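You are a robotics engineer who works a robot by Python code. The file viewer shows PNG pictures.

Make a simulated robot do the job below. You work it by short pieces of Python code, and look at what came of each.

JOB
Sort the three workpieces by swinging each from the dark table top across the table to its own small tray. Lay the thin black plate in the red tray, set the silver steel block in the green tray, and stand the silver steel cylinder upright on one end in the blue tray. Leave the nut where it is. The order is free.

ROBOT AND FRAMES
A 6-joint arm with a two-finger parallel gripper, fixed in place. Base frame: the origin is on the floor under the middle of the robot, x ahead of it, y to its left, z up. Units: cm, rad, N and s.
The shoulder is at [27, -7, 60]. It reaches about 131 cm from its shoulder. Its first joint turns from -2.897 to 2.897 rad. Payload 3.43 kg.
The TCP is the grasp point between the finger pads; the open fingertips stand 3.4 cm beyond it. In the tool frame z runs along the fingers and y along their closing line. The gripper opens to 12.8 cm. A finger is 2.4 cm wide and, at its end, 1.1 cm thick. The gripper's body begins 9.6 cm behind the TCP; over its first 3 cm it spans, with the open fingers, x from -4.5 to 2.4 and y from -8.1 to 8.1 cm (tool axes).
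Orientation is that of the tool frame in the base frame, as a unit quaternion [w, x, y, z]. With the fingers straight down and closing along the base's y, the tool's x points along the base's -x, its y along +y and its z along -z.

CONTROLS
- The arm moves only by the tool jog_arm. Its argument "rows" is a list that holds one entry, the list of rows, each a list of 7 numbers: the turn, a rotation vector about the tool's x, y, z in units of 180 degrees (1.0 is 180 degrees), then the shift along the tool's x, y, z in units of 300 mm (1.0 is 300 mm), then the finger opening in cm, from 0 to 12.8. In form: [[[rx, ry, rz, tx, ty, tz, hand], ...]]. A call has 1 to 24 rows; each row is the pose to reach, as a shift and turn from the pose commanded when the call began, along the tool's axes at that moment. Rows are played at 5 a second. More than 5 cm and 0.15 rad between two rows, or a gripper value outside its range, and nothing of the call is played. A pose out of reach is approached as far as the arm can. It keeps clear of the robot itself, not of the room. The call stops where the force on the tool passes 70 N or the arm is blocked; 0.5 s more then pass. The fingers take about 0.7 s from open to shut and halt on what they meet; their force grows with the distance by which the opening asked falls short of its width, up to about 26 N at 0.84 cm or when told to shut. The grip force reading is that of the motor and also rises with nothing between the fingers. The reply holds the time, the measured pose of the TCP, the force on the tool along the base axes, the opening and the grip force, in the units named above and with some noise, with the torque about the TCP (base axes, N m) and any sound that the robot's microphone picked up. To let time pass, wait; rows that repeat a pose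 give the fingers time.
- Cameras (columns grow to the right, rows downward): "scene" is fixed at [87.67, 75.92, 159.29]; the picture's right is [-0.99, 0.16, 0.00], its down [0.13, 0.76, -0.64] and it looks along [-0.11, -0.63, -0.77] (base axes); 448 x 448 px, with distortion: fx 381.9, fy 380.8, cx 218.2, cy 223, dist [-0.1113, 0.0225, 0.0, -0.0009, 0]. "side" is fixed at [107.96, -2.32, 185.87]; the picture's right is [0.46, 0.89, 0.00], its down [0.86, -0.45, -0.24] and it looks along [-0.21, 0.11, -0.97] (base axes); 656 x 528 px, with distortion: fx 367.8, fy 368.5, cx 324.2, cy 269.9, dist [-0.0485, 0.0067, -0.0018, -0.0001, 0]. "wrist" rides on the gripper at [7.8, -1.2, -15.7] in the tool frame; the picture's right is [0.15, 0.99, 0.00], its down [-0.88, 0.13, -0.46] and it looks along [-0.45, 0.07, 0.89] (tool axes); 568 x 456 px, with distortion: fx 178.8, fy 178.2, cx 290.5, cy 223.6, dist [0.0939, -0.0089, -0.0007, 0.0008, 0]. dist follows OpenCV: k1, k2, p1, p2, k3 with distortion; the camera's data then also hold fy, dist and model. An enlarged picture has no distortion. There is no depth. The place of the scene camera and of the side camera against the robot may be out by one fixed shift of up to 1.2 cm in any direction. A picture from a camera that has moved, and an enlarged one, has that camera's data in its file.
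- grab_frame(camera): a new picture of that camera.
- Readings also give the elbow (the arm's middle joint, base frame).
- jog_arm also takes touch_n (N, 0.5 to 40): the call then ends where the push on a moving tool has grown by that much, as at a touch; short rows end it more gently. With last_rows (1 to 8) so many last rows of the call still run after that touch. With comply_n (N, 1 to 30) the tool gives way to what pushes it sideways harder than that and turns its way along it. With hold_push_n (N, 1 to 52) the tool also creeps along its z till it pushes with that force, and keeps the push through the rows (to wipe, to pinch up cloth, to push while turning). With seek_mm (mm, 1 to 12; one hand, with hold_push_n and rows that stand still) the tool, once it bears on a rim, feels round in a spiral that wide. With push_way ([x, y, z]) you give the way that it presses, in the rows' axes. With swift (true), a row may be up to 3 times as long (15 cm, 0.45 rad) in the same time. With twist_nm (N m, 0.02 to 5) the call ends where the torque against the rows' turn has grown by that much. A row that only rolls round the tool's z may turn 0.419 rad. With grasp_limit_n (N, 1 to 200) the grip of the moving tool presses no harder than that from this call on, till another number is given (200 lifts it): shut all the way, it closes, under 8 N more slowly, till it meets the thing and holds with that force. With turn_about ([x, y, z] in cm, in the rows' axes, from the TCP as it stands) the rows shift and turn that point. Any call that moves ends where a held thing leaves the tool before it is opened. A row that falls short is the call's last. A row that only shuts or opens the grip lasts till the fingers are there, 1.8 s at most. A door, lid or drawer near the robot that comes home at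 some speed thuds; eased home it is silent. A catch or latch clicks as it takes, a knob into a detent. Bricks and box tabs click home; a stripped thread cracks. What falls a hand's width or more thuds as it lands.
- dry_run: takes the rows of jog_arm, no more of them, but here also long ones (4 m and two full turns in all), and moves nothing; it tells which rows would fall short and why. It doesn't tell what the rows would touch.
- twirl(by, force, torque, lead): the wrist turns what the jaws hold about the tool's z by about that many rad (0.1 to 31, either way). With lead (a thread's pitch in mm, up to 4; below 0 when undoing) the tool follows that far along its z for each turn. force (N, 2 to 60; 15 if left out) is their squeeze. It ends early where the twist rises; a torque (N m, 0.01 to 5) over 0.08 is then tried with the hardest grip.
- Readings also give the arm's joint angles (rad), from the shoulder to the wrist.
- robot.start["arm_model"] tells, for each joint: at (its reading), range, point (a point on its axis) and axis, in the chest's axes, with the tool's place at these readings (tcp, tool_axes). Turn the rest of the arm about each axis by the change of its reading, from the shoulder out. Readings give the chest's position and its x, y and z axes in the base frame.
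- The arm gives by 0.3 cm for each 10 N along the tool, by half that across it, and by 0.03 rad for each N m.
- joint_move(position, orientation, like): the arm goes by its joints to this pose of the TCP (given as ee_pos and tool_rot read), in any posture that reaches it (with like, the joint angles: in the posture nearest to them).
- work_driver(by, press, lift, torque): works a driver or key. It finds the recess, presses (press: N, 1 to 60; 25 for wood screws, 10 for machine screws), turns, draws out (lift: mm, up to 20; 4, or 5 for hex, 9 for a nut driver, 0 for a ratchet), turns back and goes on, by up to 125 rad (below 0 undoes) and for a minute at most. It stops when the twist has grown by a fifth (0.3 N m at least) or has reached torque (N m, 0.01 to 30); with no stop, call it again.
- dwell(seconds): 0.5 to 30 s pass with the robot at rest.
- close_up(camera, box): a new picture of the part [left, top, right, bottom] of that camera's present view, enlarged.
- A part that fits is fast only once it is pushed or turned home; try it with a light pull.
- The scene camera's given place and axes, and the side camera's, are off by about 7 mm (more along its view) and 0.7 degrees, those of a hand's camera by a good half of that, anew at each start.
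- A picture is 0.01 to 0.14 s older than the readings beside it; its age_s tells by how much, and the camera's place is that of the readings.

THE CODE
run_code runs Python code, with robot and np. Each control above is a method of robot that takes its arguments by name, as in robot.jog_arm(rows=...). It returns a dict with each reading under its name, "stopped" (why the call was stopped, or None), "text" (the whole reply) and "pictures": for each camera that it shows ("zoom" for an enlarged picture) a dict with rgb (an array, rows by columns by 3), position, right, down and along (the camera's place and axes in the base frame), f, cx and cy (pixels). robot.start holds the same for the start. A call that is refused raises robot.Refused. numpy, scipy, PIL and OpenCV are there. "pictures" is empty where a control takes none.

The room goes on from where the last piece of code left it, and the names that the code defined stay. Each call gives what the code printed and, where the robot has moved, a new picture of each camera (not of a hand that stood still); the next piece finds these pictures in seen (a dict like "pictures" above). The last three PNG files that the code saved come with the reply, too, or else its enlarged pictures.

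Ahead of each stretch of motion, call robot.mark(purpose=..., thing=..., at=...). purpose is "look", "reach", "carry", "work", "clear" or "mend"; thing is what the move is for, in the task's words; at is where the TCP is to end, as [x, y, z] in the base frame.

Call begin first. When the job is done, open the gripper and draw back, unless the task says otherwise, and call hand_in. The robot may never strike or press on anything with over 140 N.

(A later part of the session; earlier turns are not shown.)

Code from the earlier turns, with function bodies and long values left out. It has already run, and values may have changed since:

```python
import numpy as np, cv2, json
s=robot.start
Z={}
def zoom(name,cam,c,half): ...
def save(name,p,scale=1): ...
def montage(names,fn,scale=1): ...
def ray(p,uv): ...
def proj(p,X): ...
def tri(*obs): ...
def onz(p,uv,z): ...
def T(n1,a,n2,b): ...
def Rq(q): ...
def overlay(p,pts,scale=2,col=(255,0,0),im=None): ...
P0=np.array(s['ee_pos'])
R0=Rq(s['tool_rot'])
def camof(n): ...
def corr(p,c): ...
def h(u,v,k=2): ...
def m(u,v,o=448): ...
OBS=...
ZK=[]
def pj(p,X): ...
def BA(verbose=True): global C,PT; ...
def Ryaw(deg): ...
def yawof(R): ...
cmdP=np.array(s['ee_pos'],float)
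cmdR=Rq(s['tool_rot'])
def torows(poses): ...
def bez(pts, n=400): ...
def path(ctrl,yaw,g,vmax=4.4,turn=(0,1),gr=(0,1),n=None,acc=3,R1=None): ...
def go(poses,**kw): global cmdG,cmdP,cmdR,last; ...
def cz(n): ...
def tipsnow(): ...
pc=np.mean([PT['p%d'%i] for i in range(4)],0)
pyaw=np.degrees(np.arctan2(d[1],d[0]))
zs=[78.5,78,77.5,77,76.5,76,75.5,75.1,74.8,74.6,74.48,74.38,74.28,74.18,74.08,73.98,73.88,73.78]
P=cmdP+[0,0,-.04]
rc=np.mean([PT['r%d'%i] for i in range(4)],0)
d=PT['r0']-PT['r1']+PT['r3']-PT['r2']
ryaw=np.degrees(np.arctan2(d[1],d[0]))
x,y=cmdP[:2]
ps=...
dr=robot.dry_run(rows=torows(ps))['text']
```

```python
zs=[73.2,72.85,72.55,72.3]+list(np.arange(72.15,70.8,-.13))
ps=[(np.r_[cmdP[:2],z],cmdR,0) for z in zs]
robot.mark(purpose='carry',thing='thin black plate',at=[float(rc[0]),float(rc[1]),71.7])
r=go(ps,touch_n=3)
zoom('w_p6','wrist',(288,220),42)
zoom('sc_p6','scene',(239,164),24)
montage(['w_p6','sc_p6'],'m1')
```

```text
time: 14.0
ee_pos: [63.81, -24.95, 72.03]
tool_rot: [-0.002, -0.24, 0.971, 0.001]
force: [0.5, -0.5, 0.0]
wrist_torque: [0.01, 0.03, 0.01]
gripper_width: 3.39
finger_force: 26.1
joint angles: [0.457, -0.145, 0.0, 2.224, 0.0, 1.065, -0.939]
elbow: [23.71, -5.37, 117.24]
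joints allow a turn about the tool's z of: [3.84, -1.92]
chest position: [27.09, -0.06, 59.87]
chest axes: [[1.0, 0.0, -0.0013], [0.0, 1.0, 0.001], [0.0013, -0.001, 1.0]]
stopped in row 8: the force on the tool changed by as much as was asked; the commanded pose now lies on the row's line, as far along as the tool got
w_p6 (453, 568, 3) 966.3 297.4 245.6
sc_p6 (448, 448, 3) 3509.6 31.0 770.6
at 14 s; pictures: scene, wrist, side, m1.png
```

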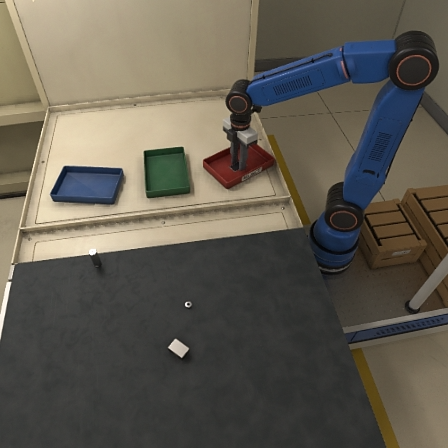

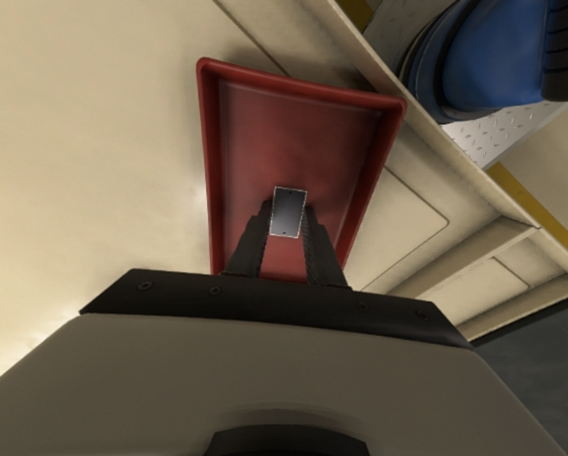

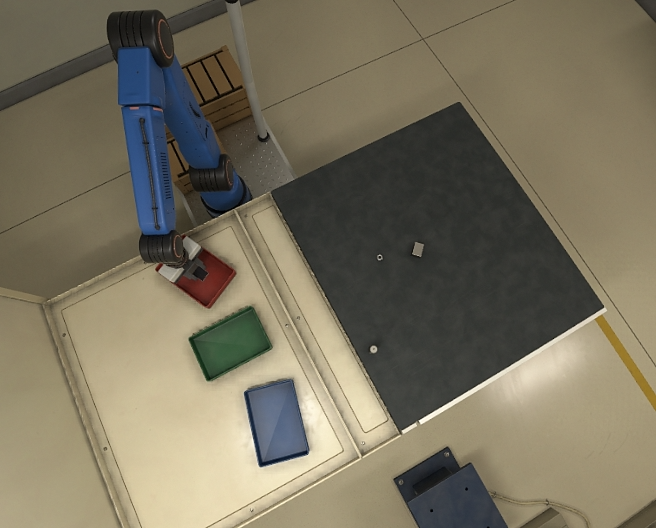

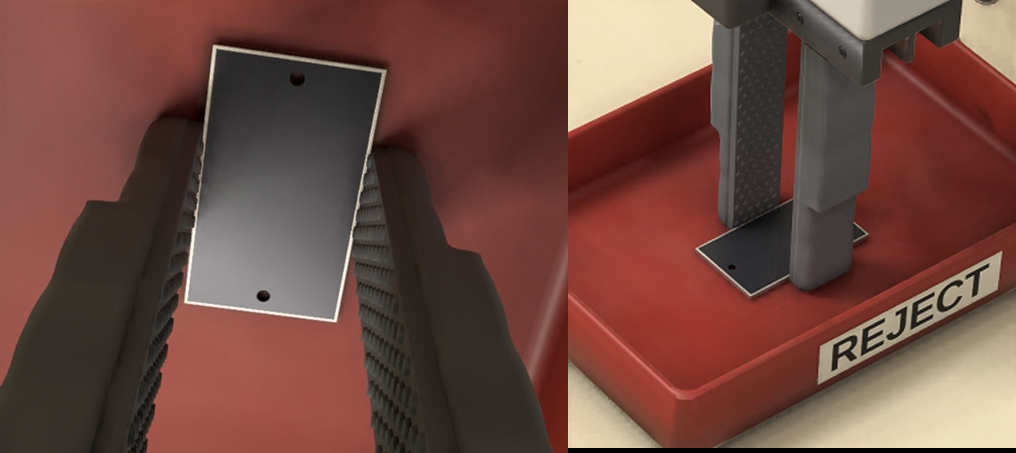

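```python
BA(False)
bc=np.mean([PT['b%d'%i] for i in range(4)],0);d=PT['b2']-PT['b1']+PT['b3']-PT['b0'];byaw=np.degrees(np.arctan2(d[1],d[0]))-90;print(bc,byaw,np.linalg.norm(d)/2)
x,y,z=cmdP
robot.mark(purpose='clear',thing='thin black plate',at=[float(x),float(y),76.0])
r=go([(cmdP+[0,0,.03],cmdR,5.0)])
assert r['gripper_width']>4.3
ps=path([[x,y,79],[x+2,y+3,84],[(x+bc[0])/2+1,(y+bc[1])/2,86],[bc[0]-1.5,bc[1]-5,84],[bc[0],bc[1],81.5],[bc[0],bc[1],78.3]],byaw,6.6,vmax=4.6,turn=(.1,.85),gr=(.1,.5),acc=4)
for p in ps: print(p[0],round(yawof(p[1])),round(p[2],1))
dr=robot.dry_run(rows=torows(ps))['text'];print(dr)
assert 'every row' in dr
robot.mark(purpose='reach',thing='silver steel block',at=[float(bc[0]),float(bc[1]),74.7])
r=go(ps)
t2=tipsnow()
zoom('w_b2','wrist',(288,208),42)
zoom('sc_b2','scene',(179,342),30)
zoom('sc_r2','scene',(239,164),42)
bb=np.array([PT['b%d'%i] for i in range(4)])
for i,n in enumerate(('w_b2','sc_b2')):
    im=overlay(cz(n),t2);im=overlay(cz(n),bb,col=(0,255,0),im=im);save('m%d'%(i+1),im)
    print(n,proj(cz(n),np.r_[t2,bb]).ravel()*2+.5)
save('m3',Z['sc_r2'])
```

```text
cost 25.702715140848213 shift [0.07 0.57 0.43]
scene [-0.2   0.02 -2.31] [ 0.02 -0.03 -0.23]
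side [ 0.65 -0.54  0.21] [-0.21  0.11  0.44]
wrist [ 0.48 -0.5   0.17] [-0.01 -0.05 -0.13]
  res r0 sc_red [-3.19  2.81]
  res r0 si_red [-7.26 -3.64]
  res r0 w_r [2.47 3.58]
  res r2 sc_red [-0.15  2.05]
  res g3 sc_green [-2.27 -0.25]
  res known sc_t [-0.04 -5.62]
  res known si_t [ 2.42 -1.38]
  res known w_t [-2.49  2.1 ]
  res known sc_p2 [-0.13  2.33]
  res known si_p2 [ 3.59 -0.55]
  res known si_p2 [-2.69  2.41]
  res known w_p2 [ 2.74 -0.  ]
  res known w_p2 [-3.23 -1.67]
[91.57 41.31 72.89] 44.628291195577106 4.248327283028597
time: 14.7
ee_pos: [63.96, -25.09, 72.17]
tool_rot: [-0.002, -0.24, 0.971, 0.001]
force: [0.4, 0.4, 0.0]
wrist_torque: [-0.01, -0.04, 0.01]
gripper_width: 4.98
finger_force: 0.0
joint angles: [0.457, -0.141, 0.0, 2.222, 0.0, 1.066, -0.941]
elbow: [23.67, -5.56, 116.89]
joints allow a turn about the tool's z of: [3.84, -1.92]
chest position: [27.09, -0.06, 59.87]
chest axes: [[1.0, 0.0, -0.0013], [0.0, 1.0, 0.001], [0.0013, -0.001, 1.0]]
rows 21 len 81.8 step 4.51 turn 0.032
[ 63.82 -24.94  72.94] 28 5.0
[ 63.91 -24.78  75.44] 28 5.0
[ 64.46 -23.81  79.  ] 28 5.0
[ 65.95 -20.89  81.87] 28 5.0
[ 67.76 -17.01  83.26] 29 5.2
[ 69.58 -12.95  84.05] 30 5.5
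[71.37 -8.84 84.58] 31 5.8
[73.15 -4.71 84.93] 33 6.2
[74.91 -0.56 85.16] 34 6.4
[76.67  3.6  85.29] 36 6.6
[78.41  7.76 85.33] 38 6.6
[80.14 11.93 85.29] 40 6.6
[81.85 16.11 85.18] 41 6.6
[83.56 20.28 84.97] 43 6.6
[85.24 24.46 84.68] 44 6.6
[86.9  28.64 84.28] 44 6.6
[88.53 32.81 83.72] 45 6.6
[90.05 36.88 82.86] 45 6.6
[91.17 40.07 81.3 ] 45 6.6
[91.55 41.24 79.18] 45 6.6
[91.57 41.31 78.3 ] 45 6.6
every row is in reach
time: 20.0
ee_pos: [91.77, 40.97, 78.15]
tool_rot: [-0.002, -0.377, 0.926, -0.003]
force: [0.5, 0.2, 0.2]
wrist_torque: [0.03, 0.01, -0.02]
gripper_width: 6.55
finger_force: 0.1
joint angles: [-0.641, 0.508, 0.0, 1.241, -0.003, 1.396, -0.131]
elbow: [52.6, 12.21, 107.7]
joints allow a turn about the tool's z of: [3.142, -2.793]
chest position: [27.04, 0.13, 59.84]
chest axes: [[1.0, 0.0, -0.0019], [0.0, 1.0, -0.0008], [0.0019, 0.0008, 1.0]]
[91.77 40.97 78.15] 6.55 44.305865402736465
w_b2 (453, 568, 3) 968.1 297.4 309.7
sc_b2 (448, 448, 3) 2726.9 508.8 -641.5
sc_r2 (448, 448, 3) 2003.4 113.1 537.4
w_b2 [227.93 556.42 242.61 345.14 827.45 637.08 874.22 434.69 386.91 535.06
 410.88 301.46 788.79 355.58 744.45 581.47]
sc_b2 [223.32 408.89 319.84 296.47 531.44 645.18 626.36 526.3  291.68 525.98
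 403.6  391.26 600.29 538.29 490.76 676.3 ]
at 20 s; pictures: scene, wrist, side, m1.png, m2.png, m3.png
```

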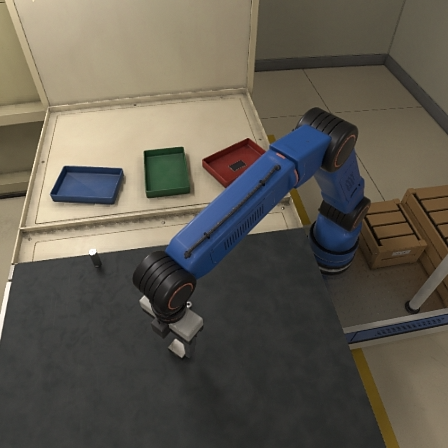

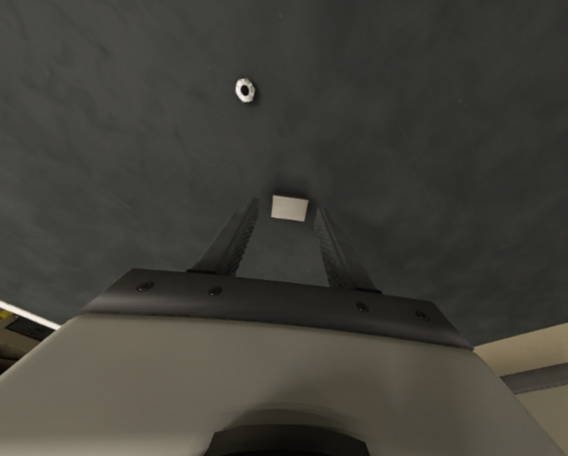

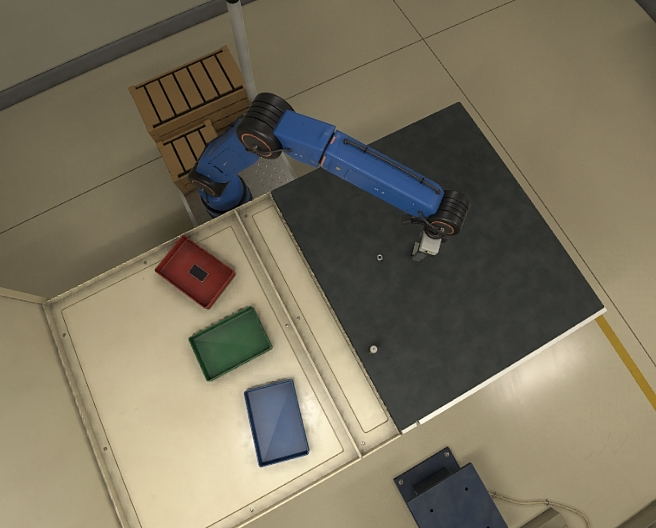

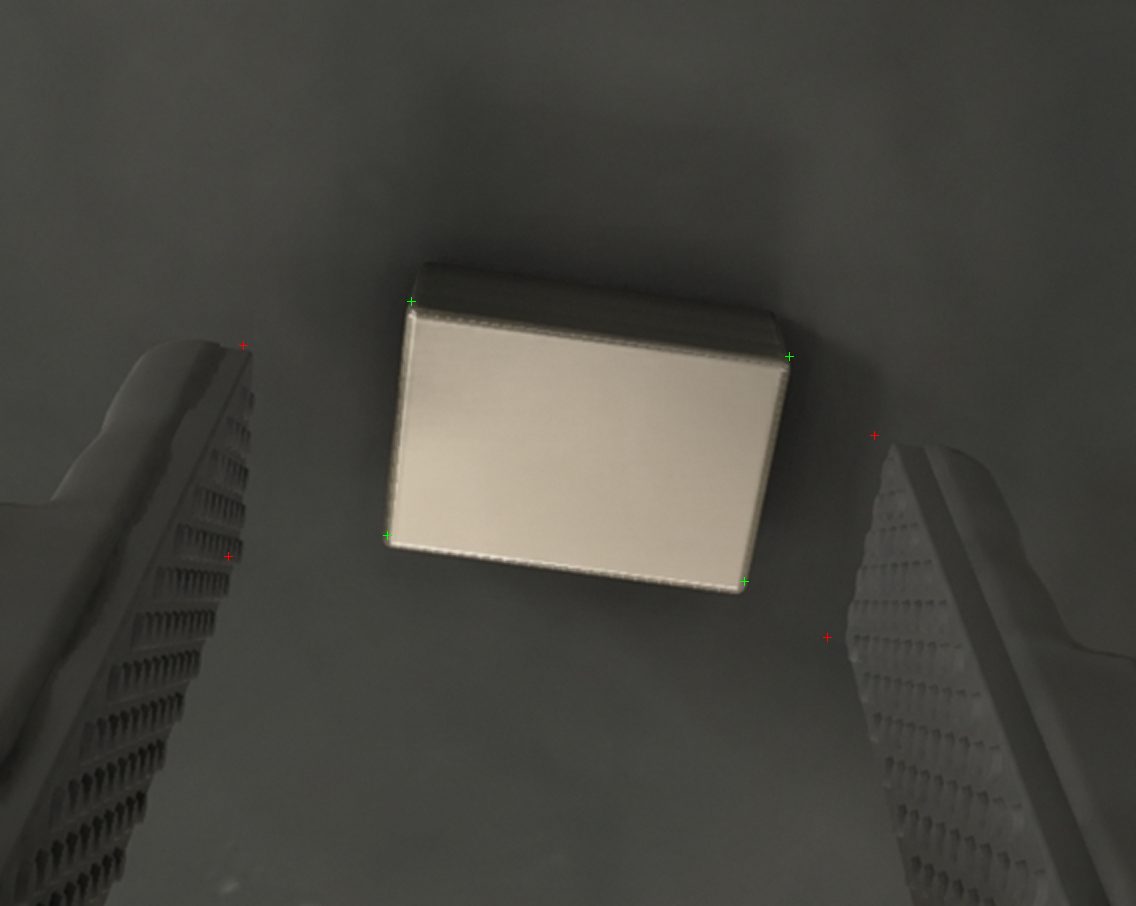

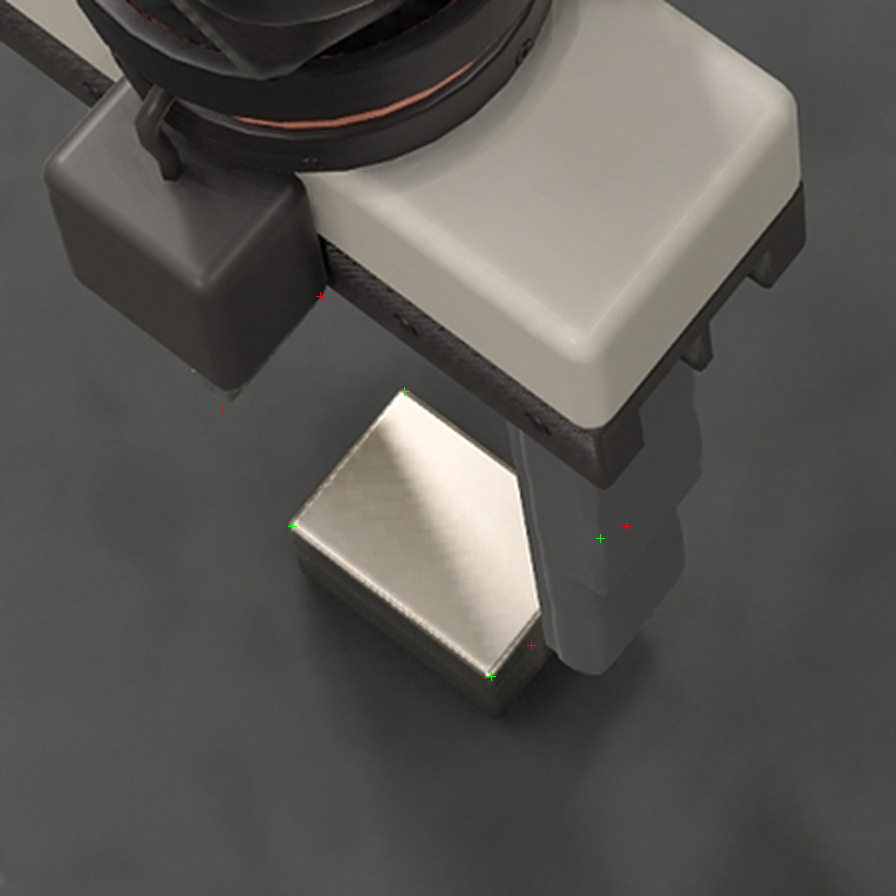

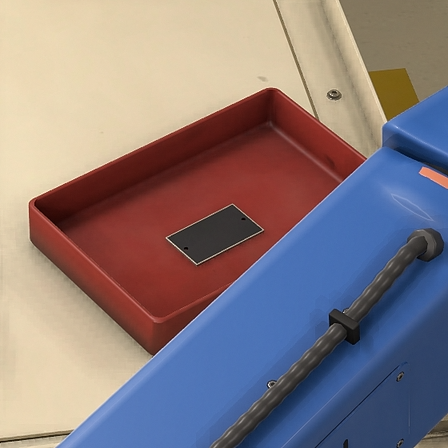

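```python
w0=s['pictures']['wrist'];M0=np.stack([w0['right'],w0['down'],w0['along']],1)
Mt=R0.T@M0;ct=R0.T@(w0['position']-P0)
def tcp_from(p):
    M=np.stack([p['right'],p['down'],p['along']],1);R=M@Mt.T
    return p['position']-R@ct,R
Pn,Rn=tcp_from(Z['w_b2']);print('now',Pn,yawof(Rn),'cmd',cmdP)
for k,uv in zip(('b0','b1','b2','b3'),((388,545),(410,311),(787,365),(742,591))): OBS[k].append(('w_b2',h(*uv)))
BA(False)
bc=np.mean([PT['b%d'%i] for i in range(4)],0);print(bc,PT['cyl'])
tg=np.r_[bc[:2],74.7]
ps=path([tg],byaw,5.8,vmax=1.3,acc=2)
robot.mark(purpose='reach',thing='silver steel block',at=[float(v) for v in tg])
r=go(ps+[(tg,Ryaw(byaw),5.0),(tg,Ryaw(byaw),0.0)])
zoom('w_b3','wrist',(288,220),42)
zoom('sc_b3','scene',(179,345),30)
montage(['w_b3','sc_b3'],'m1')
```

```text
now [91.67 41.07 78.35] 44.26107859363255 cmd [91.57 41.31 78.3 ]
cost 27.34586099414254 shift [0.1  0.55 0.51]
scene [-0.21 -0.02 -2.56] [-0.01 -0.05 -0.26]
side [ 0.61 -0.47 -0.06] [-0.21  0.15  0.39]
wrist [ 0.49 -0.49  0.15] [ 0.01 -0.04 -0.15]
  res r0 sc_red [-3.16  2.85]
  res r0 si_red [-7.27 -3.66]
  res r0 w_r [2.42 3.66]
  res r2 sc_red [-0.18  2.14]
  res g3 sc_green [-2.24 -0.21]
  res known sc_t [-0.9  -5.55]
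  res known si_t [ 3.16 -1.1 ]
  res known w_t [-2.96  2.11]
  res known si_p2 [ 3.11 -1.37]
  res known si_p2 [-3.54  1.95]
  res known w_p2 [2.42 0.09]
  res known w_p2 [-3.94 -1.53]
[91.65 41.41 72.88] [112.1   12.57  77.3 ]
rows 4 len 3.6 step 1.27 turn 0.000
time: 22.6
ee_pos: [91.71, 41.02, 74.66]
tool_rot: [0.002, -0.378, 0.926, 0.0]
force: [1.3, 1.9, 1.2]
mean force: [0.12, 0.49, 0.59]
wrist_torque: [0.04, -0.06, -0.01]
gripper_width: 4.38
finger_force: 26.0
joint angles: [-0.639, 0.513, 0.0, 1.304, -0.002, 1.319, -0.134]
elbow: [52.72, 11.93, 107.71]
joints allow a turn about the tool's z of: [3.142, -2.793]
chest position: [27.05, 0.13, 59.84]
chest axes: [[1.0, 0.0, -0.0019], [0.0, 1.0, -0.0008], [0.0019, 0.0008, 1.0]]
w_b3 (453, 568, 3) 966.3 297.4 245.6
sc_b3 (448, 448, 3) 2723.0 508.4 -662.4
at 23 s; pictures: scene, wrist, side, m1.png
```

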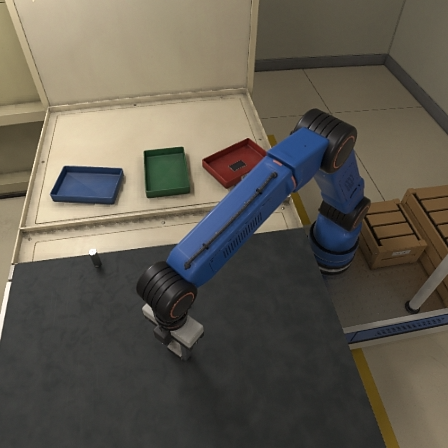

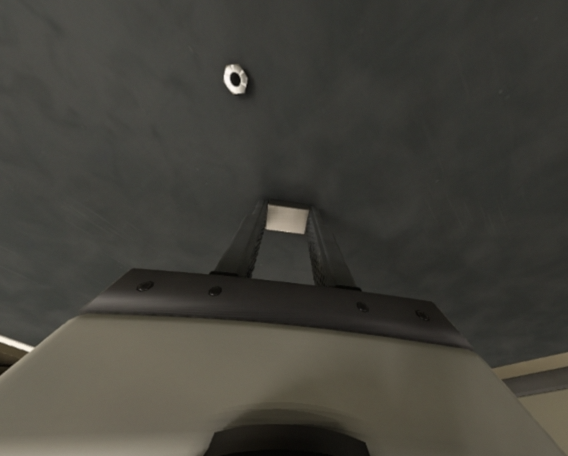

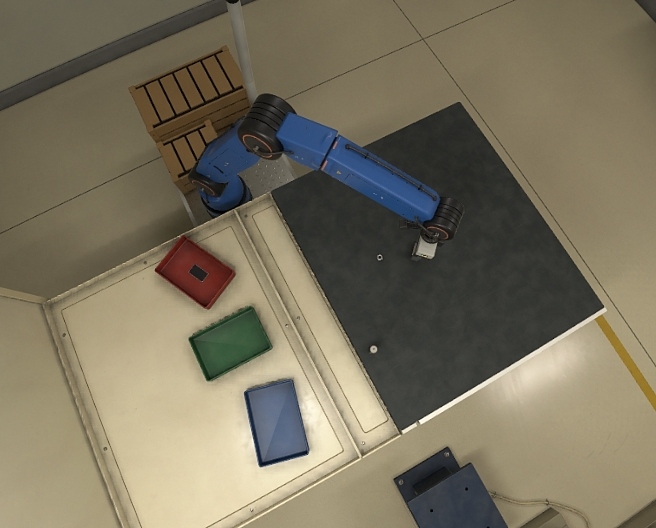

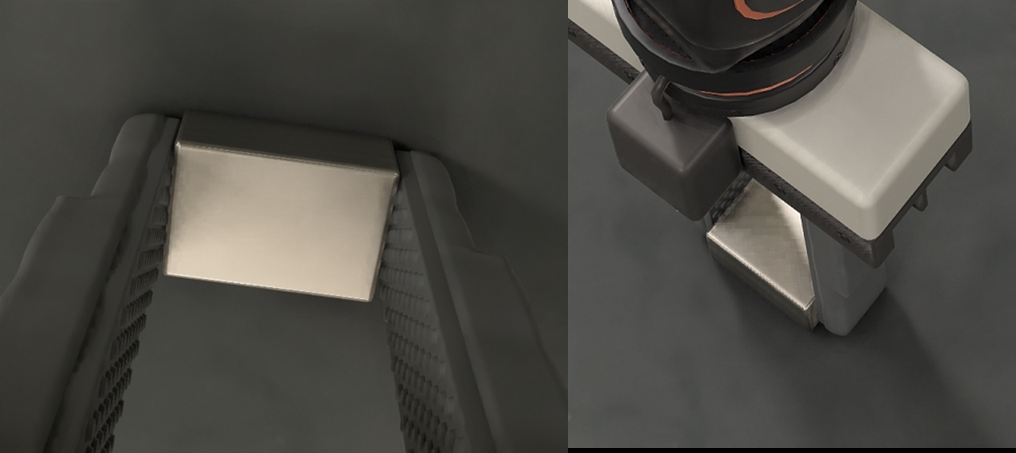

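```python
cmdP=np.array([91.72,41.06,74.68]);cmdR=Ryaw(44.35)
gc=np.mean([PT['g%d'%i] for i in range(4)],0);print(gc)
x,y=cmdP[:2]
ps=path([[x,y,79.5],[x+1,y-4,84],[94.5,8,85.5],[gc[0]+.8,gc[1]+4,84],[gc[0],gc[1],79],[gc[0],gc[1],73.6]],-0.5,0,vmax=4.3,turn=(.1,.85),acc=4)
for p in ps: print(p[0],round(yawof(p[1])))
dr=robot.dry_run(rows=torows(ps))['text'];print(dr)
assert 'every row' in dr
robot.mark(purpose='carry',thing='silver steel block',at=[float(gc[0]),float(gc[1]),72.4])
r=go(ps)
if not r['stopped'] and r['gripper_width']>4.1:
    zs=[73.25,72.95,72.75]+list(np.arange(72.6,71.5,-.12))
    r=go([(np.r_[cmdP[:2],z],cmdR,0) for z in zs],touch_n=4)
zoom('w_b4','wrist',(288,220),60)
zoom('sc_b4','scene',(167,172),30)
montage(['w_b4','sc_b4'],'m1')
```

```text
[ 90.02 -24.8   71.68]
rows 21 len 77.1 step 4.25 turn 0.086
[91.73 41.04 75.51] 44
[91.81 40.66 77.83] 44
[92.12 38.76 80.74] 44
[92.58 35.09 82.61] 44
[92.96 30.97 83.58] 42
[93.26 26.77 84.16] 40
[93.48 22.54 84.54] 36
[93.62 18.3  84.79] 32
[93.68 14.05 84.93] 27
[93.64  9.8  84.99] 22
[93.49  5.55 84.99] 17
[93.23  1.31 84.91] 13
[92.89 -2.93 84.75] 8
[92.47 -7.15 84.47] 5
[ 91.98 -11.35  84.03] 2
[ 91.44 -15.51  83.35] 0
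[ 90.87 -19.55  82.18] 0
[ 90.34 -22.96  79.9 ] 0
[ 90.08 -24.49  76.77] 0
[ 90.03 -24.79  74.43] 0
[ 90.02 -24.8   73.6 ] 0
every row is in reach
time: 27.9
ee_pos: [90.26, -24.64, 73.7]
tool_rot: [0.0, 0.002, 1.0, -0.001]
force: [0.0, -1.0, -2.2]
wrist_torque: [-0.01, 0.02, 0.01]
gripper_width: 4.38
finger_force: 25.9
joint angles: [0.271, 0.257, 0.0, 1.717, -0.002, 1.164, -0.265]
elbow: [45.28, -12.1, 114.22]
joints allow a turn about the tool's z of: [3.142, -2.618]
chest position: [27.14, -0.16, 59.78]
chest axes: [[1.0, 0.0, -0.0019], [0.0, 1.0, 0.0012], [0.0019, -0.0012, 1.0]]
time: 30.2
ee_pos: [90.31, -24.89, 72.39]
tool_rot: [0.001, 0.002, 1.0, -0.001]
force: [-0.6, 0.1, -1.1]
wrist_torque: [-0.03, 0.03, -0.02]
gripper_width: 4.38
finger_force: 26.0
joint angles: [0.271, 0.265, 0.0, 1.737, -0.002, 1.136, -0.265]
elbow: [45.58, -12.24, 114.0]
joints allow a turn about the tool's z of: [3.142, -2.618]
chest position: [27.14, -0.16, 59.78]
chest axes: [[1.0, 0.0, -0.0018], [0.0, 1.0, 0.0012], [0.0018, -0.0012, 1.0]]
stopped in row 9: the force on the tool changed by as much as was asked; the commanded pose now lies on the row's line, as far along as the tool got
w_b4 (453, 568, 3) 679.8 293.2 239.6
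sc_b4 (448, 448, 3) 2803.5 602.6 602.3
at 30 s; pictures: scene, wrist, side, m1.png
```

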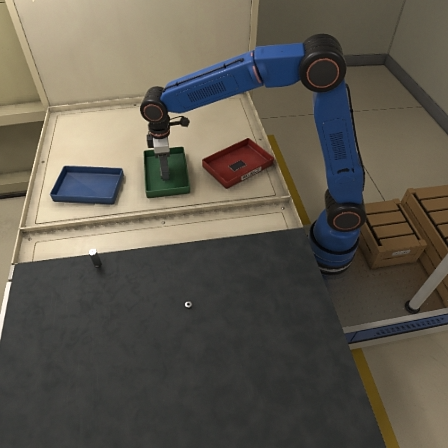

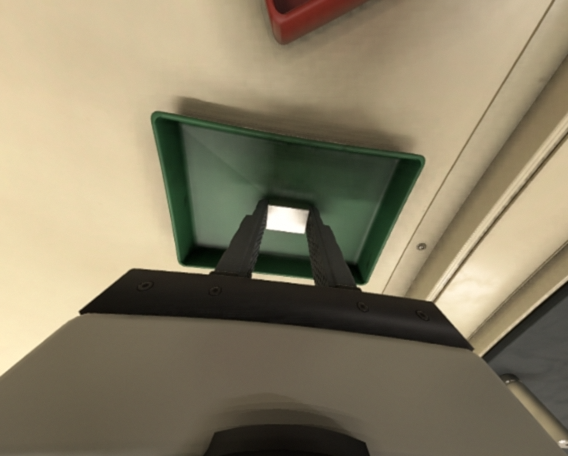

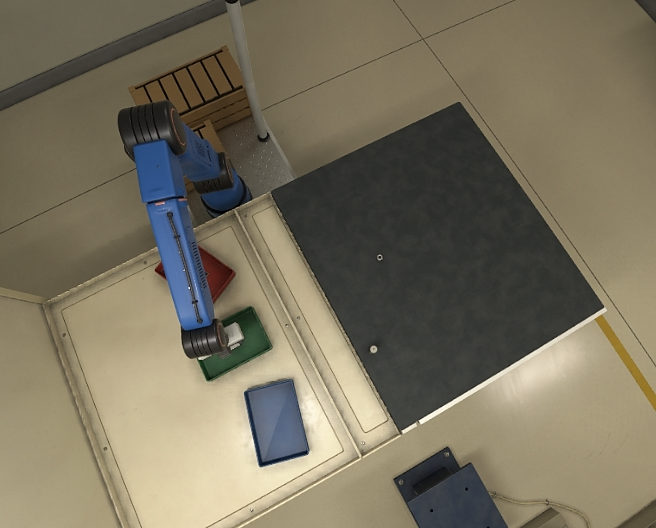

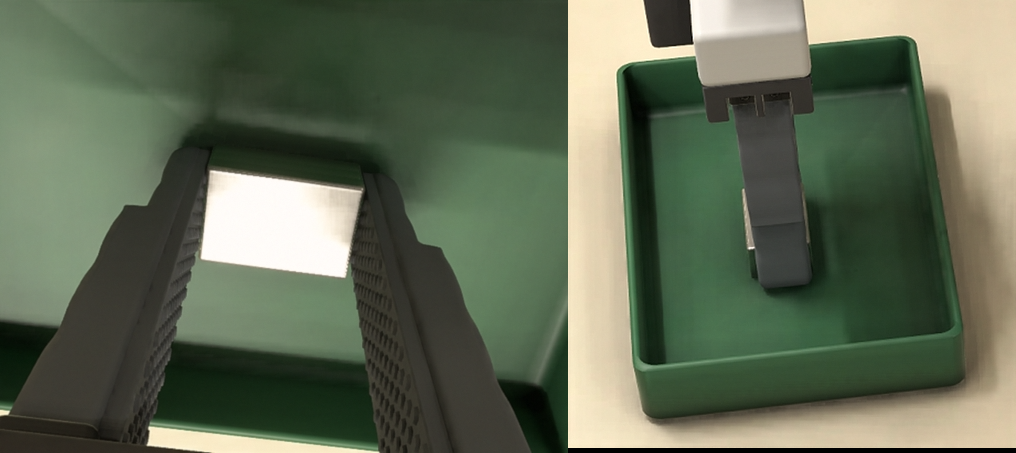

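```python
cmdR=Ryaw(-0.3)
x,y,z=cmdP
robot.mark(purpose='clear',thing='silver steel block',at=[float(x),float(y),77.0])
r=go([(cmdP,cmdR,6.0)])
assert r['gripper_width']>5.3
cc=PT['cyl']
ps=path([[x,y,80],[x+2,y+3,85],[(x+cc[0])/2,(y+cc[1])/2,87.5],[cc[0]-2,cc[1]-3.5,86.5],[cc[0],cc[1],85],[cc[0],cc[1],82.5]],-0.3,6.0,vmax=4.5,acc=4)
for p in ps: print(p[0],round(yawof(p[1])),round(p[2],1))
dr=robot.dry_run(rows=torows(ps))['text'];print(dr)
assert 'every row' in dr
robot.mark(purpose='reach',thing='silver steel cylinder',at=[float(cc[0]),float(cc[1]),76.5])
r=go(ps)
t3=tipsnow()
zoom('w_c2','wrist',(288,208),42)
zoom('sc_c2','scene',(92,250),30)
zoom('sc_g2','scene',(167,172),42)
for i,n in enumerate(('w_c2','sc_c2')):
    im=overlay(cz(n),t3);im=overlay(cz(n),[cc,[cc[0],cc[1],70.9]],col=(0,255,0),im=im);save('m%d'%(i+1),im)
    print(n,proj(cz(n),np.r_[t3,[cc]]).ravel()*2+.5)
save('m3',Z['sc_g2'])
print(tcp_from(Z['w_c2'])[0])
```

```text
time: 30.8
ee_pos: [90.29, -24.84, 72.39]
tool_rot: [0.0, 0.002, 1.0, 0.0]
force: [0.1, 0.3, -0.3]
mean force: [-0.01, -0.69, -0.35]
wrist_torque: [0.0, 0.03, 0.02]
gripper_width: 5.97
finger_force: 0.0
joint angles: [0.271, 0.265, 0.0, 1.737, -0.002, 1.136, -0.265]
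elbow: [45.58, -12.24, 114.0]
joints allow a turn about the tool's z of: [3.142, -2.618]
chest position: [27.14, -0.16, 59.78]
chest axes: [[1.0, 0.0, -0.0018], [0.0, 1.0, 0.0012], [0.0018, -0.0012, 1.0]]
rows 15 len 53.9 step 4.45 turn 0.000
[ 90.31 -24.88  73.26] 0 6.0
[ 90.39 -24.77  75.72] 0 6.0
[ 90.79 -24.15  79.34] 0 6.0
[ 92.09 -22.03  82.85] 0 6.0
[ 94.12 -18.6   84.78] 0 6.0
[ 96.27 -14.87  85.86] 0 6.0
[ 98.45 -11.05  86.5 ] 0 6.0
[100.65  -7.2   86.86] 0 6.0
[102.87  -3.34  87.  ] 0 6.0
[105.1    0.5   86.94] 0 6.0
[107.33   4.34  86.67] 0 6.0
[109.51   8.09  86.18] 0 6.0
[111.29  11.16  85.2 ] 0 6.0
[112.05  12.49  83.36] 0 6.0
[112.1   12.57  82.5 ] 0 6.0
every row is in reach
time: 34.9
ee_pos: [112.12, 12.72, 82.34]
tool_rot: [0.0, 0.002, 1.0, -0.001]
force: [-0.4, -0.2, -0.7]
wrist_torque: [-0.02, -0.02, -0.03]
gripper_width: 5.97
finger_force: 0.1
joint angles: [-0.229, 0.654, 0.0, 0.901, -0.002, 1.585, 0.234]
elbow: [64.53, 1.5, 102.81]
joints allow a turn about the tool's z of: [2.618, -3.142]
chest position: [27.17, -0.11, 59.81]
chest axes: [[1.0, 0.0, -0.0022], [0.0, 1.0, 0.0001], [0.0022, -0.0001, 1.0]]
[112.12  12.72  82.34] 5.97 -0.22918304165708572
w_c2 (453, 568, 3) 968.1 297.4 309.7
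sc_c2 (448, 448, 3) 2734.7 1140.9 26.1
sc_g2 (448, 448, 3) 2003.4 495.5 495.3
w_c2 [263.97 573.9  280.27 365.15 806.4  645.81 851.36 444.95 544.07 448.79]
sc_c2 [382.05 306.02 511.65 290.41 361.31 564.01 495.87 547.16 461.89 469.74]
[111.96  12.75  82.59]
at 35 s; pictures: scene, wrist, side, m1.png, m2.png, m3.png
```

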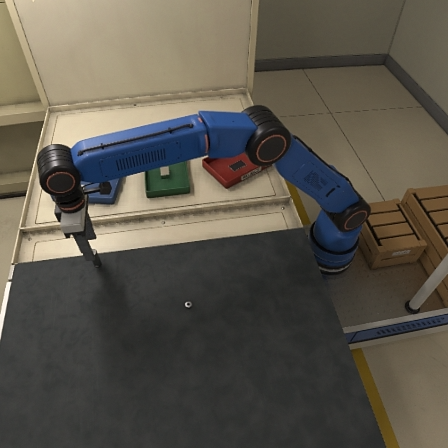

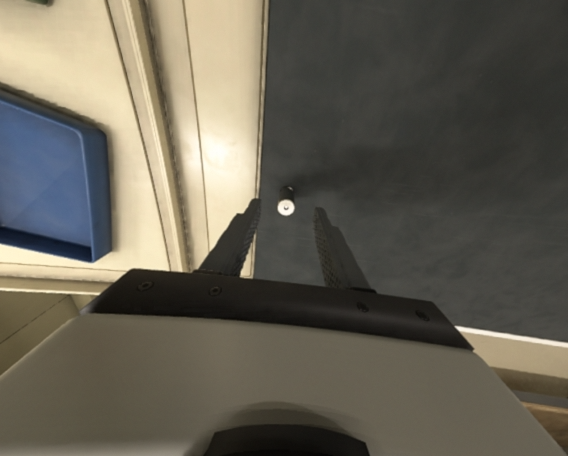

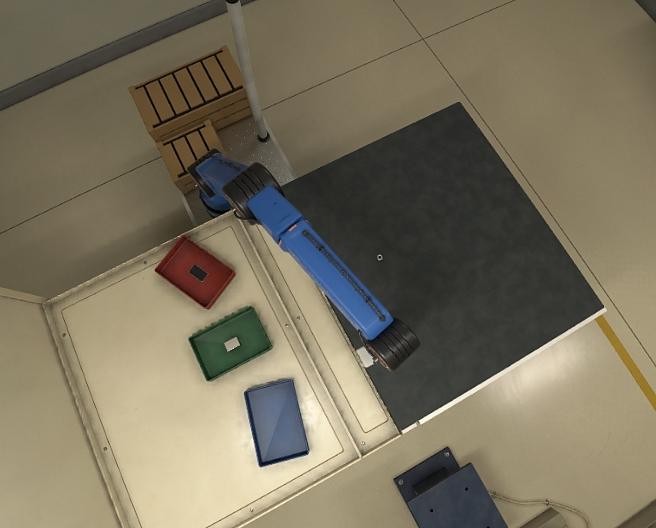

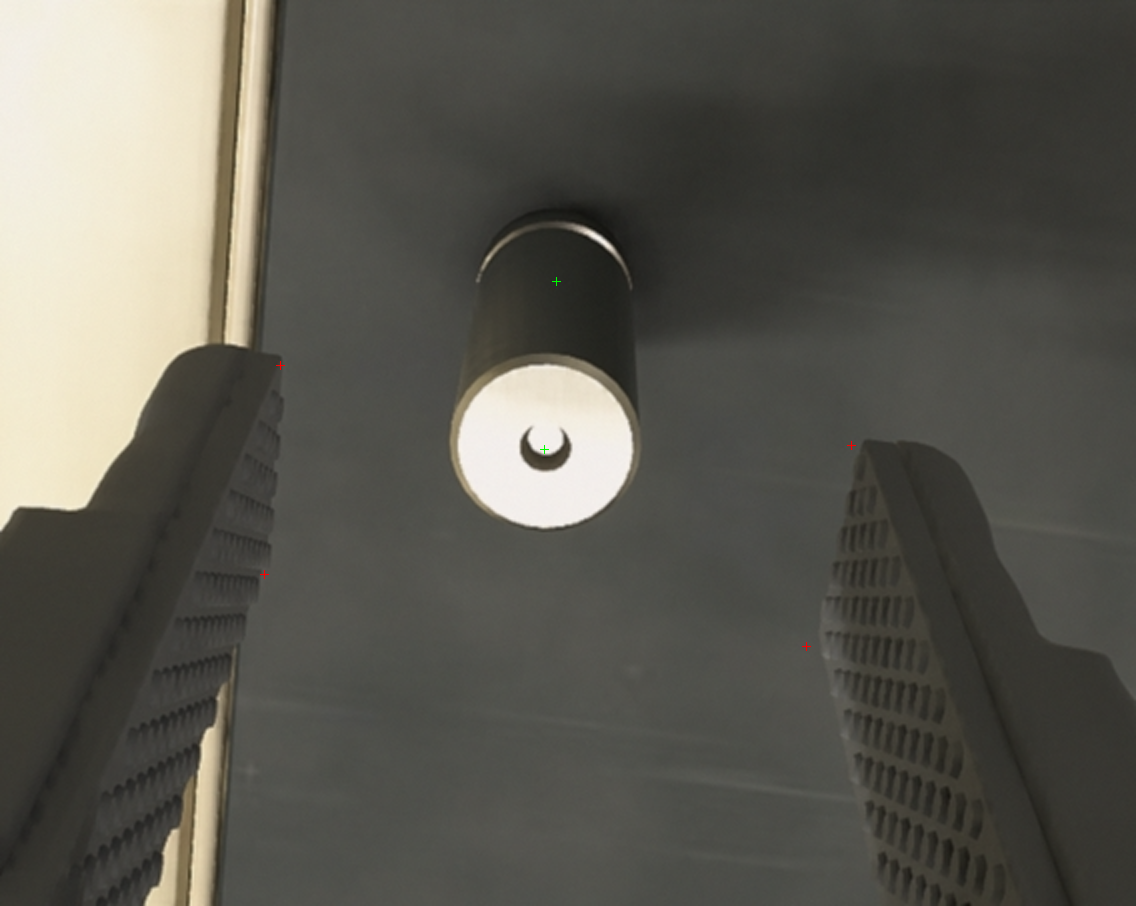

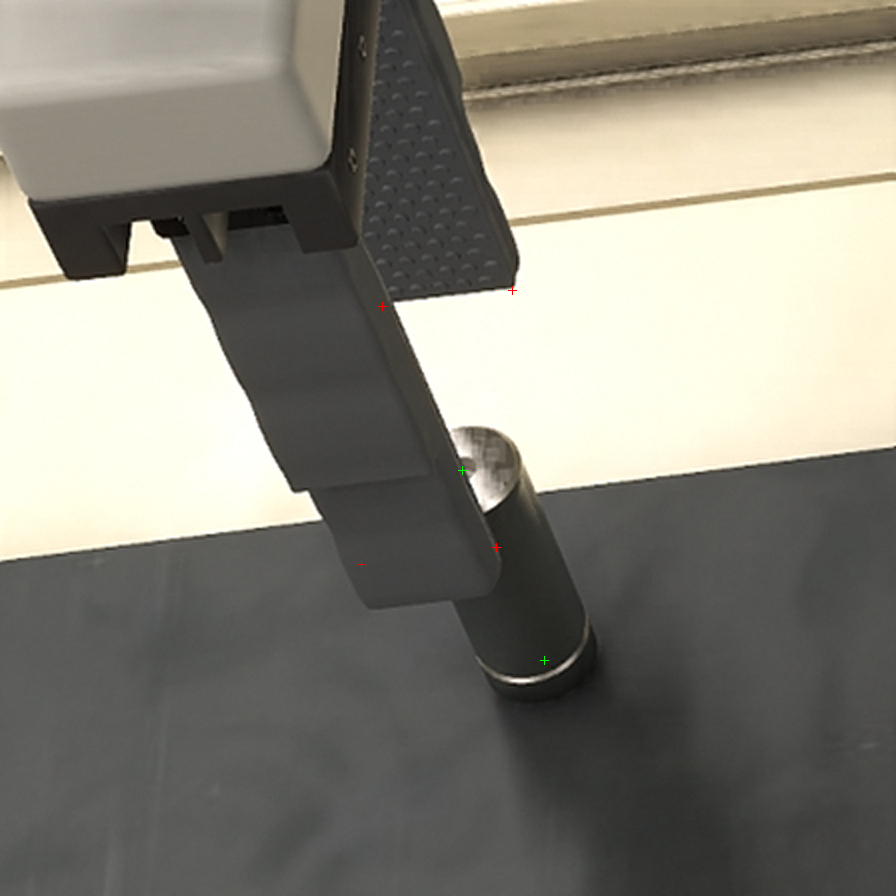

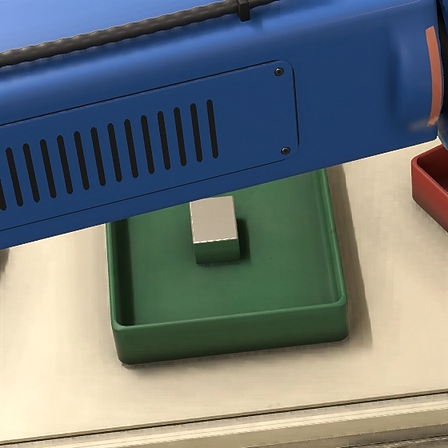

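```python
cw=onz(cz('w_c2'),h(545,446),77.3);print(cw)
cmdP=np.array([112.04,12.73,82.5])
tg=np.array([cw[0],cw[1],76.0]);Rc=cmdR.copy()
ps=path([tg],-0.3,4.0,vmax=1.8,acc=2)
robot.mark(purpose='reach',thing='silver steel cylinder',at=[float(v) for v in tg])
r=go(ps+[(tg,Rc,3.2),(tg,Rc,2.5),(tg,Rc,0.0)])
zoom('w_c3','wrist',(288,230),48)
zoom('sc_c3','scene',(92,254),30)
montage(['w_c3','sc_c3'],'m1')
```

```text
[112.06  12.58  77.3 ]
rows 5 len 6.5 step 1.80 turn 0.000
time: 37.4
ee_pos: [112.14, 12.45, 75.97]
tool_rot: [0.0, 0.002, 1.0, -0.001]
force: [2.6, -1.0, 0.9]
mean force: [-0.39, 0.21, 0.29]
wrist_torque: [-0.04, -0.07, 0.02]
gripper_width: 2.15
finger_force: 26.7
joint angles: [-0.225, 0.649, 0.0, 1.044, -0.002, 1.447, 0.232]
elbow: [64.3, 1.47, 103.15]
joints allow a turn about the tool's z of: [2.618, -3.142]
chest position: [27.17, -0.1, 59.81]
chest axes: [[1.0, 0.0, -0.0022], [0.0, 1.0, 0.0001], [0.0022, -0.0001, 1.0]]
w_c3 (453, 568, 3) 846.7 295.7 196.5
sc_c3 (448, 448, 3) 2730.8 1139.9 -3.0
at 37 s; pictures: scene, wrist, side, m1.png
```

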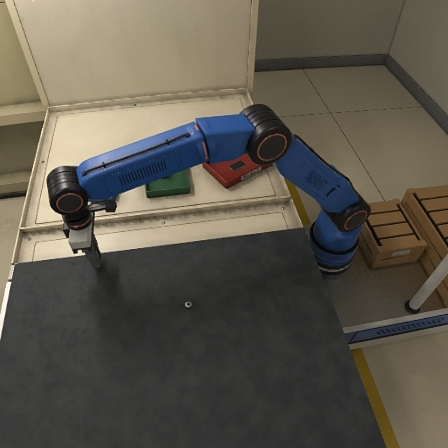

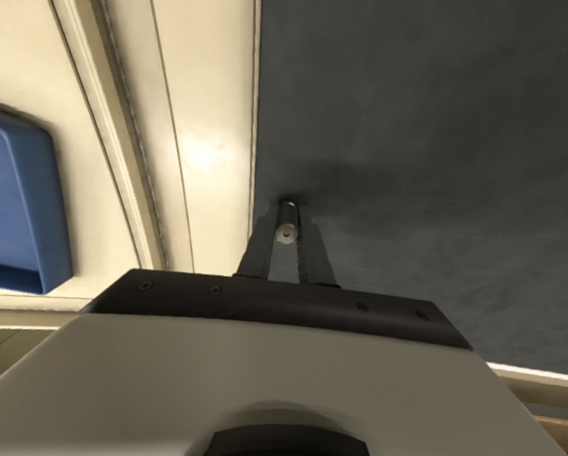

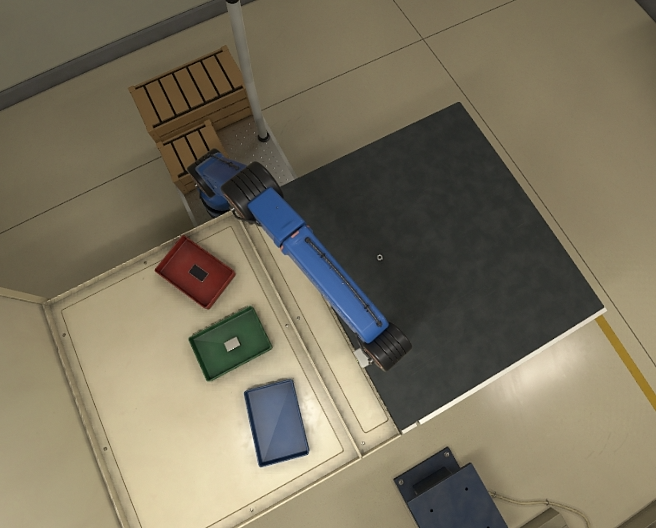

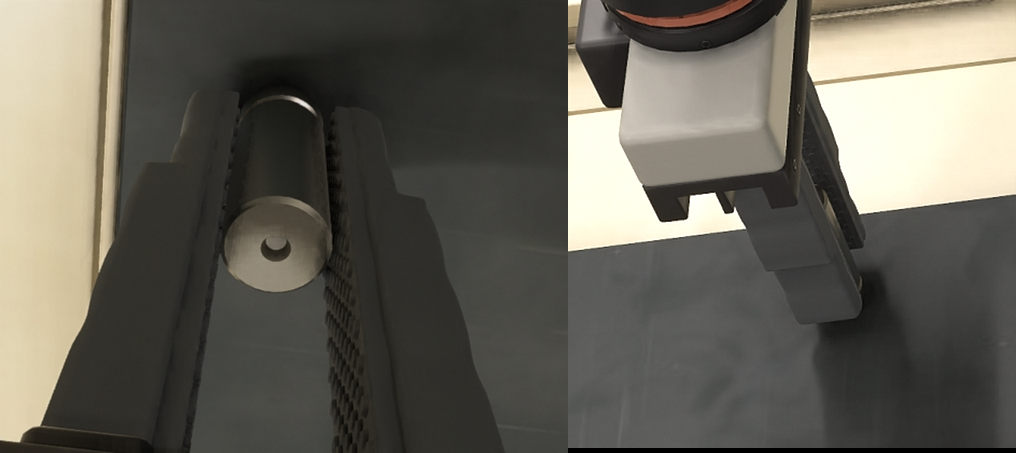

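```python
uc=np.mean([PT['u%d'%i] for i in range(4)],0);print(uc)
x,y=cmdP[:2]
ps=path([[x,y,80.5],[x+.8,y-3,84],[115.5,-5,85],[uc[0]-.2,uc[1]+3,84],[uc[0],uc[1],80],[uc[0],uc[1],75.0]],-0.3,0,vmax=3.8,acc=4)
for p in ps: print(p[0],round(yawof(p[1])))
dr=robot.dry_run(rows=torows(ps))['text'];print(dr)
assert 'every row' in dr
robot.mark(purpose='carry',thing='silver steel cylinder',at=[float(uc[0]),float(uc[1]),73.7])
r=go(ps)
if not r['stopped'] and r['gripper_width']>1.9:
    zs=[74.65,74.35,74.1]+list(np.arange(73.95,72.8,-.12))
    r=go([(np.r_[cmdP[:2],z],cmdR,0) for z in zs],touch_n=4)
zoom('w_c4','wrist',(288,230),48)
zoom('sc_c4','scene',(88,180),30)
montage(['w_c4','sc_c4'],'m1')
```

```text
[117.21 -22.53  71.62]
rows 15 len 46.1 step 3.80 turn 0.000
[112.07  12.56  76.74] 0
[112.13  12.31  78.83] 0
[112.47  10.9   81.59] 0
[113.14   7.73  83.35] 0
[113.83   4.08  84.13] 0
[114.48   0.36  84.51] 0
[115.08  -3.39  84.65] 0
[115.61  -7.16  84.64] 0
[116.08 -10.92  84.46] 0
[116.49 -14.67  83.99] 0
[116.85 -18.31  82.99] 0
[117.11 -21.22  80.77] 0
[117.2  -22.32  77.84] 0
[117.21 -22.52  75.74] 0
[117.21 -22.53  75.  ] 0
every row is in reach
time: 41.6
ee_pos: [117.22, -22.57, 74.97]
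tool_rot: [0.0, 0.002, 1.0, 0.0]
force: [0.0, -0.1, -2.1]
wrist_torque: [-0.02, -0.02, -0.03]
gripper_width: 2.16
finger_force: 26.1
joint angles: [0.169, 0.752, 0.0, 0.873, -0.002, 1.513, -0.164]
elbow: [69.0, -14.03, 98.59]
joints allow a turn about the tool's z of: [3.142, -2.793]
chest position: [27.16, -0.0, 59.8]
chest axes: [[1.0, 0.0, -0.0024], [0.0, 1.0, 0.0013], [0.0024, -0.0013, 1.0]]
time: 44.2
ee_pos: [117.25, -22.51, 73.72]
tool_rot: [0.0, 0.002, 1.0, -0.001]
force: [-0.2, 0.4, -2.1]
wrist_torque: [-0.01, -0.01, 0.01]
gripper_width: 2.16
finger_force: 26.1
joint angles: [0.169, 0.75, 0.0, 0.902, -0.002, 1.485, -0.162]
elbow: [69.16, -14.24, 98.76]
joints allow a turn about the tool's z of: [3.142, -2.793]
chest position: [27.16, -0.0, 59.8]
chest axes: [[1.0, 0.0, -0.0024], [0.0, 1.0, 0.0012], [0.0024, -0.0012, 1.0]]
stopped in row 10: the force on the tool changed by as much as was asked; the commanded pose now lies on the row's line, as far along as the tool got
w_c4 (453, 568, 3) 846.7 295.7 196.5
sc_c4 (448, 448, 3) 2719.0 1166.5 537.3
at 44 s; pictures: scene, wrist, side, m1.png
```

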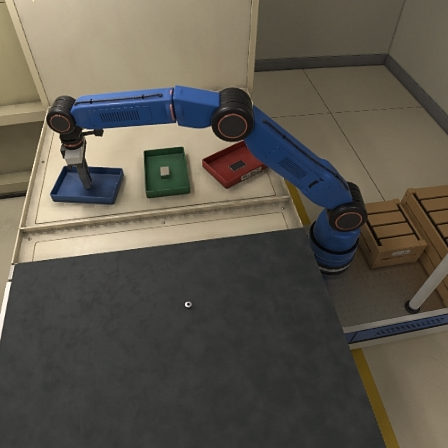

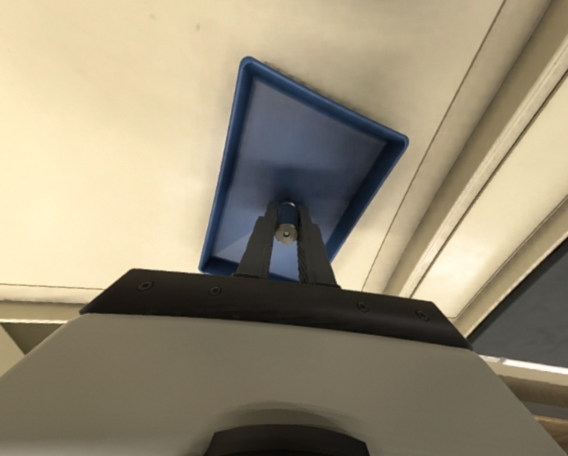

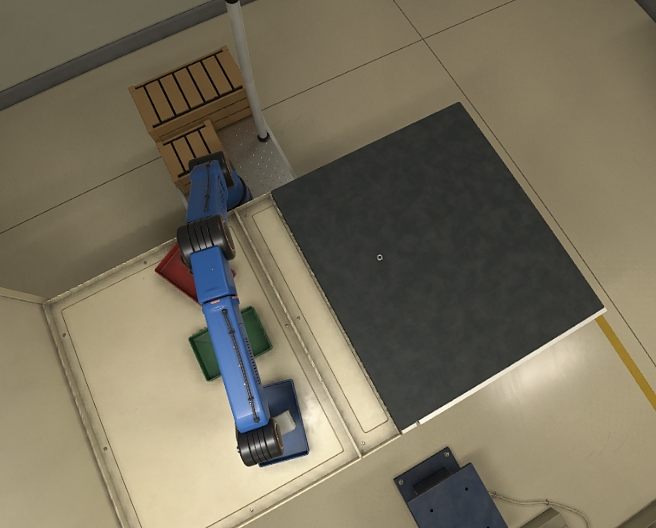

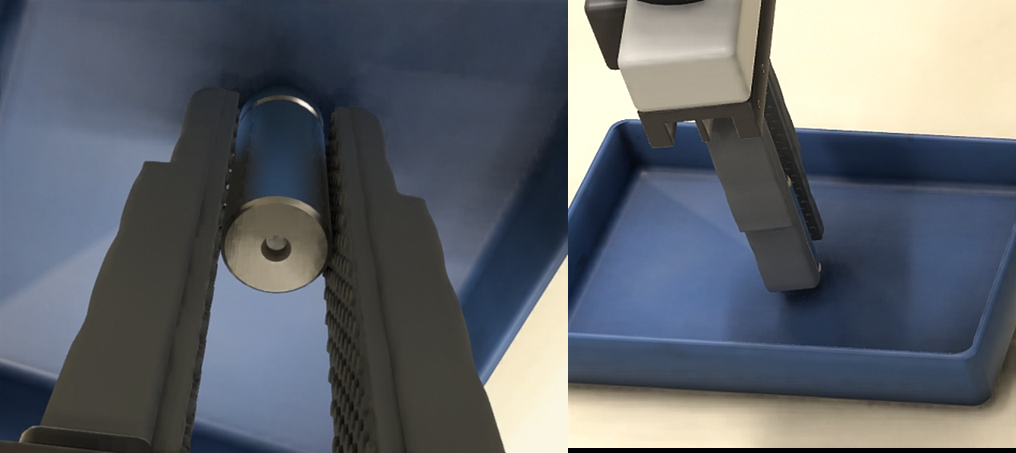

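```python
cmdR=Ryaw(-0.3)
P=cmdP+[0,0,-.06];x,y,z=P
robot.mark(purpose='clear',thing='silver steel cylinder',at=[104.0,-10.0,91.0])
r=go([(P,cmdR,2.0),(P,cmdR,2.8),(P,cmdR,5.5)])
assert r['gripper_width']>4.5
ps=path([[x,y,80],[x,y,84],[x-4,y+3.5,88],[104,-10,91]],-0.3,12.8,vmax=3.8,gr=(.25,.9),acc=4)
for p in ps: print(p[0],round(p[2],1))
dr=robot.dry_run(rows=torows(ps))['text'];print(dr)
assert 'every row' in dr
r=go(ps)
zoom('sc_f1','scene',(88,183),40)
zoom('sc_f2','scene',(167,172),40)
zoom('sc_f3','scene',(239,164),42)
zoom('si_f1','side',(277,422),48)
zoom('si_f3','side',(196,271),48)
zoom('sc_fn','scene',(188,304),20)
montage(['sc_f1','sc_f2','sc_f3'],'m1')
montage(['si_f1','si_f3','sc_fn'],'m2')
```

```text
time: 45.7
ee_pos: [117.23, -22.57, 73.57]
tool_rot: [0.003, 0.002, 1.0, 0.001]
force: [1.2, -0.3, -0.5]
mean force: [0.02, -0.18, -0.12]
wrist_torque: [0.01, -0.02, 0.03]
gripper_width: 5.46
finger_force: 0.1
joint angles: [0.171, 0.747, 0.0, 0.915, 0.002, 1.473, -0.166]
elbow: [68.56, -14.0, 99.22]
joints allow a turn about the tool's z of: [3.142, -2.793]
chest position: [27.16, -0.0, 59.8]
chest axes: [[1.0, 0.0, -0.0023], [0.0, 1.0, 0.0012], [0.0023, -0.0012, 1.0]]
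rows 11 len 29.2 step 3.59 turn 0.000
[117.25 -22.51  74.36] 5.5
[117.25 -22.51  76.36] 5.5
[117.19 -22.46  79.34] 5.5
[116.73 -22.05  82.79] 5.7
[115.12 -20.63  85.62] 7.0
[112.83 -18.5   87.36] 8.9
[110.39 -16.18  88.61] 10.9
[107.95 -13.84  89.62] 12.4
[105.88 -11.83  90.37] 12.8
[104.49 -10.48  90.84] 12.8
[104. -10.  91.] 12.8
every row is in reach
time: 48.9
ee_pos: [104.06, -9.91, 90.75]
tool_rot: [0.002, 0.004, 1.0, -0.003]
force: [-0.3, 0.1, 0.2]
wrist_torque: [0.0, 0.02, -0.02]
gripper_width: 12.77
finger_force: 0.1
joint angles: [0.035, 0.433, 0.0, 1.103, -0.005, 1.599, -0.03]
elbow: [55.11, -8.25, 110.15]
joints allow a turn about the tool's z of: [2.967, -2.967]
chest position: [27.14, 0.03, 59.8]
chest axes: [[1.0, 0.0001, -0.002], [-0.0001, 1.0, 0.0008], [0.002, -0.0008, 1.0]]
sc_f1 (448, 448, 3) 2037.8 932.1 443.8
sc_f2 (448, 448, 3) 2103.4 508.8 508.5
sc_f3 (448, 448, 3) 2003.4 113.1 537.4
si_f1 (527, 656, 3) 1951.4 583.2 -554.3
si_f3 (527, 656, 3) 2000.6 1031.7 256.5
sc_fn (448, 448, 3) 4183.6 557.2 -672.6
at 49 s; pictures: scene, wrist, side, m1.png, m2.png
```

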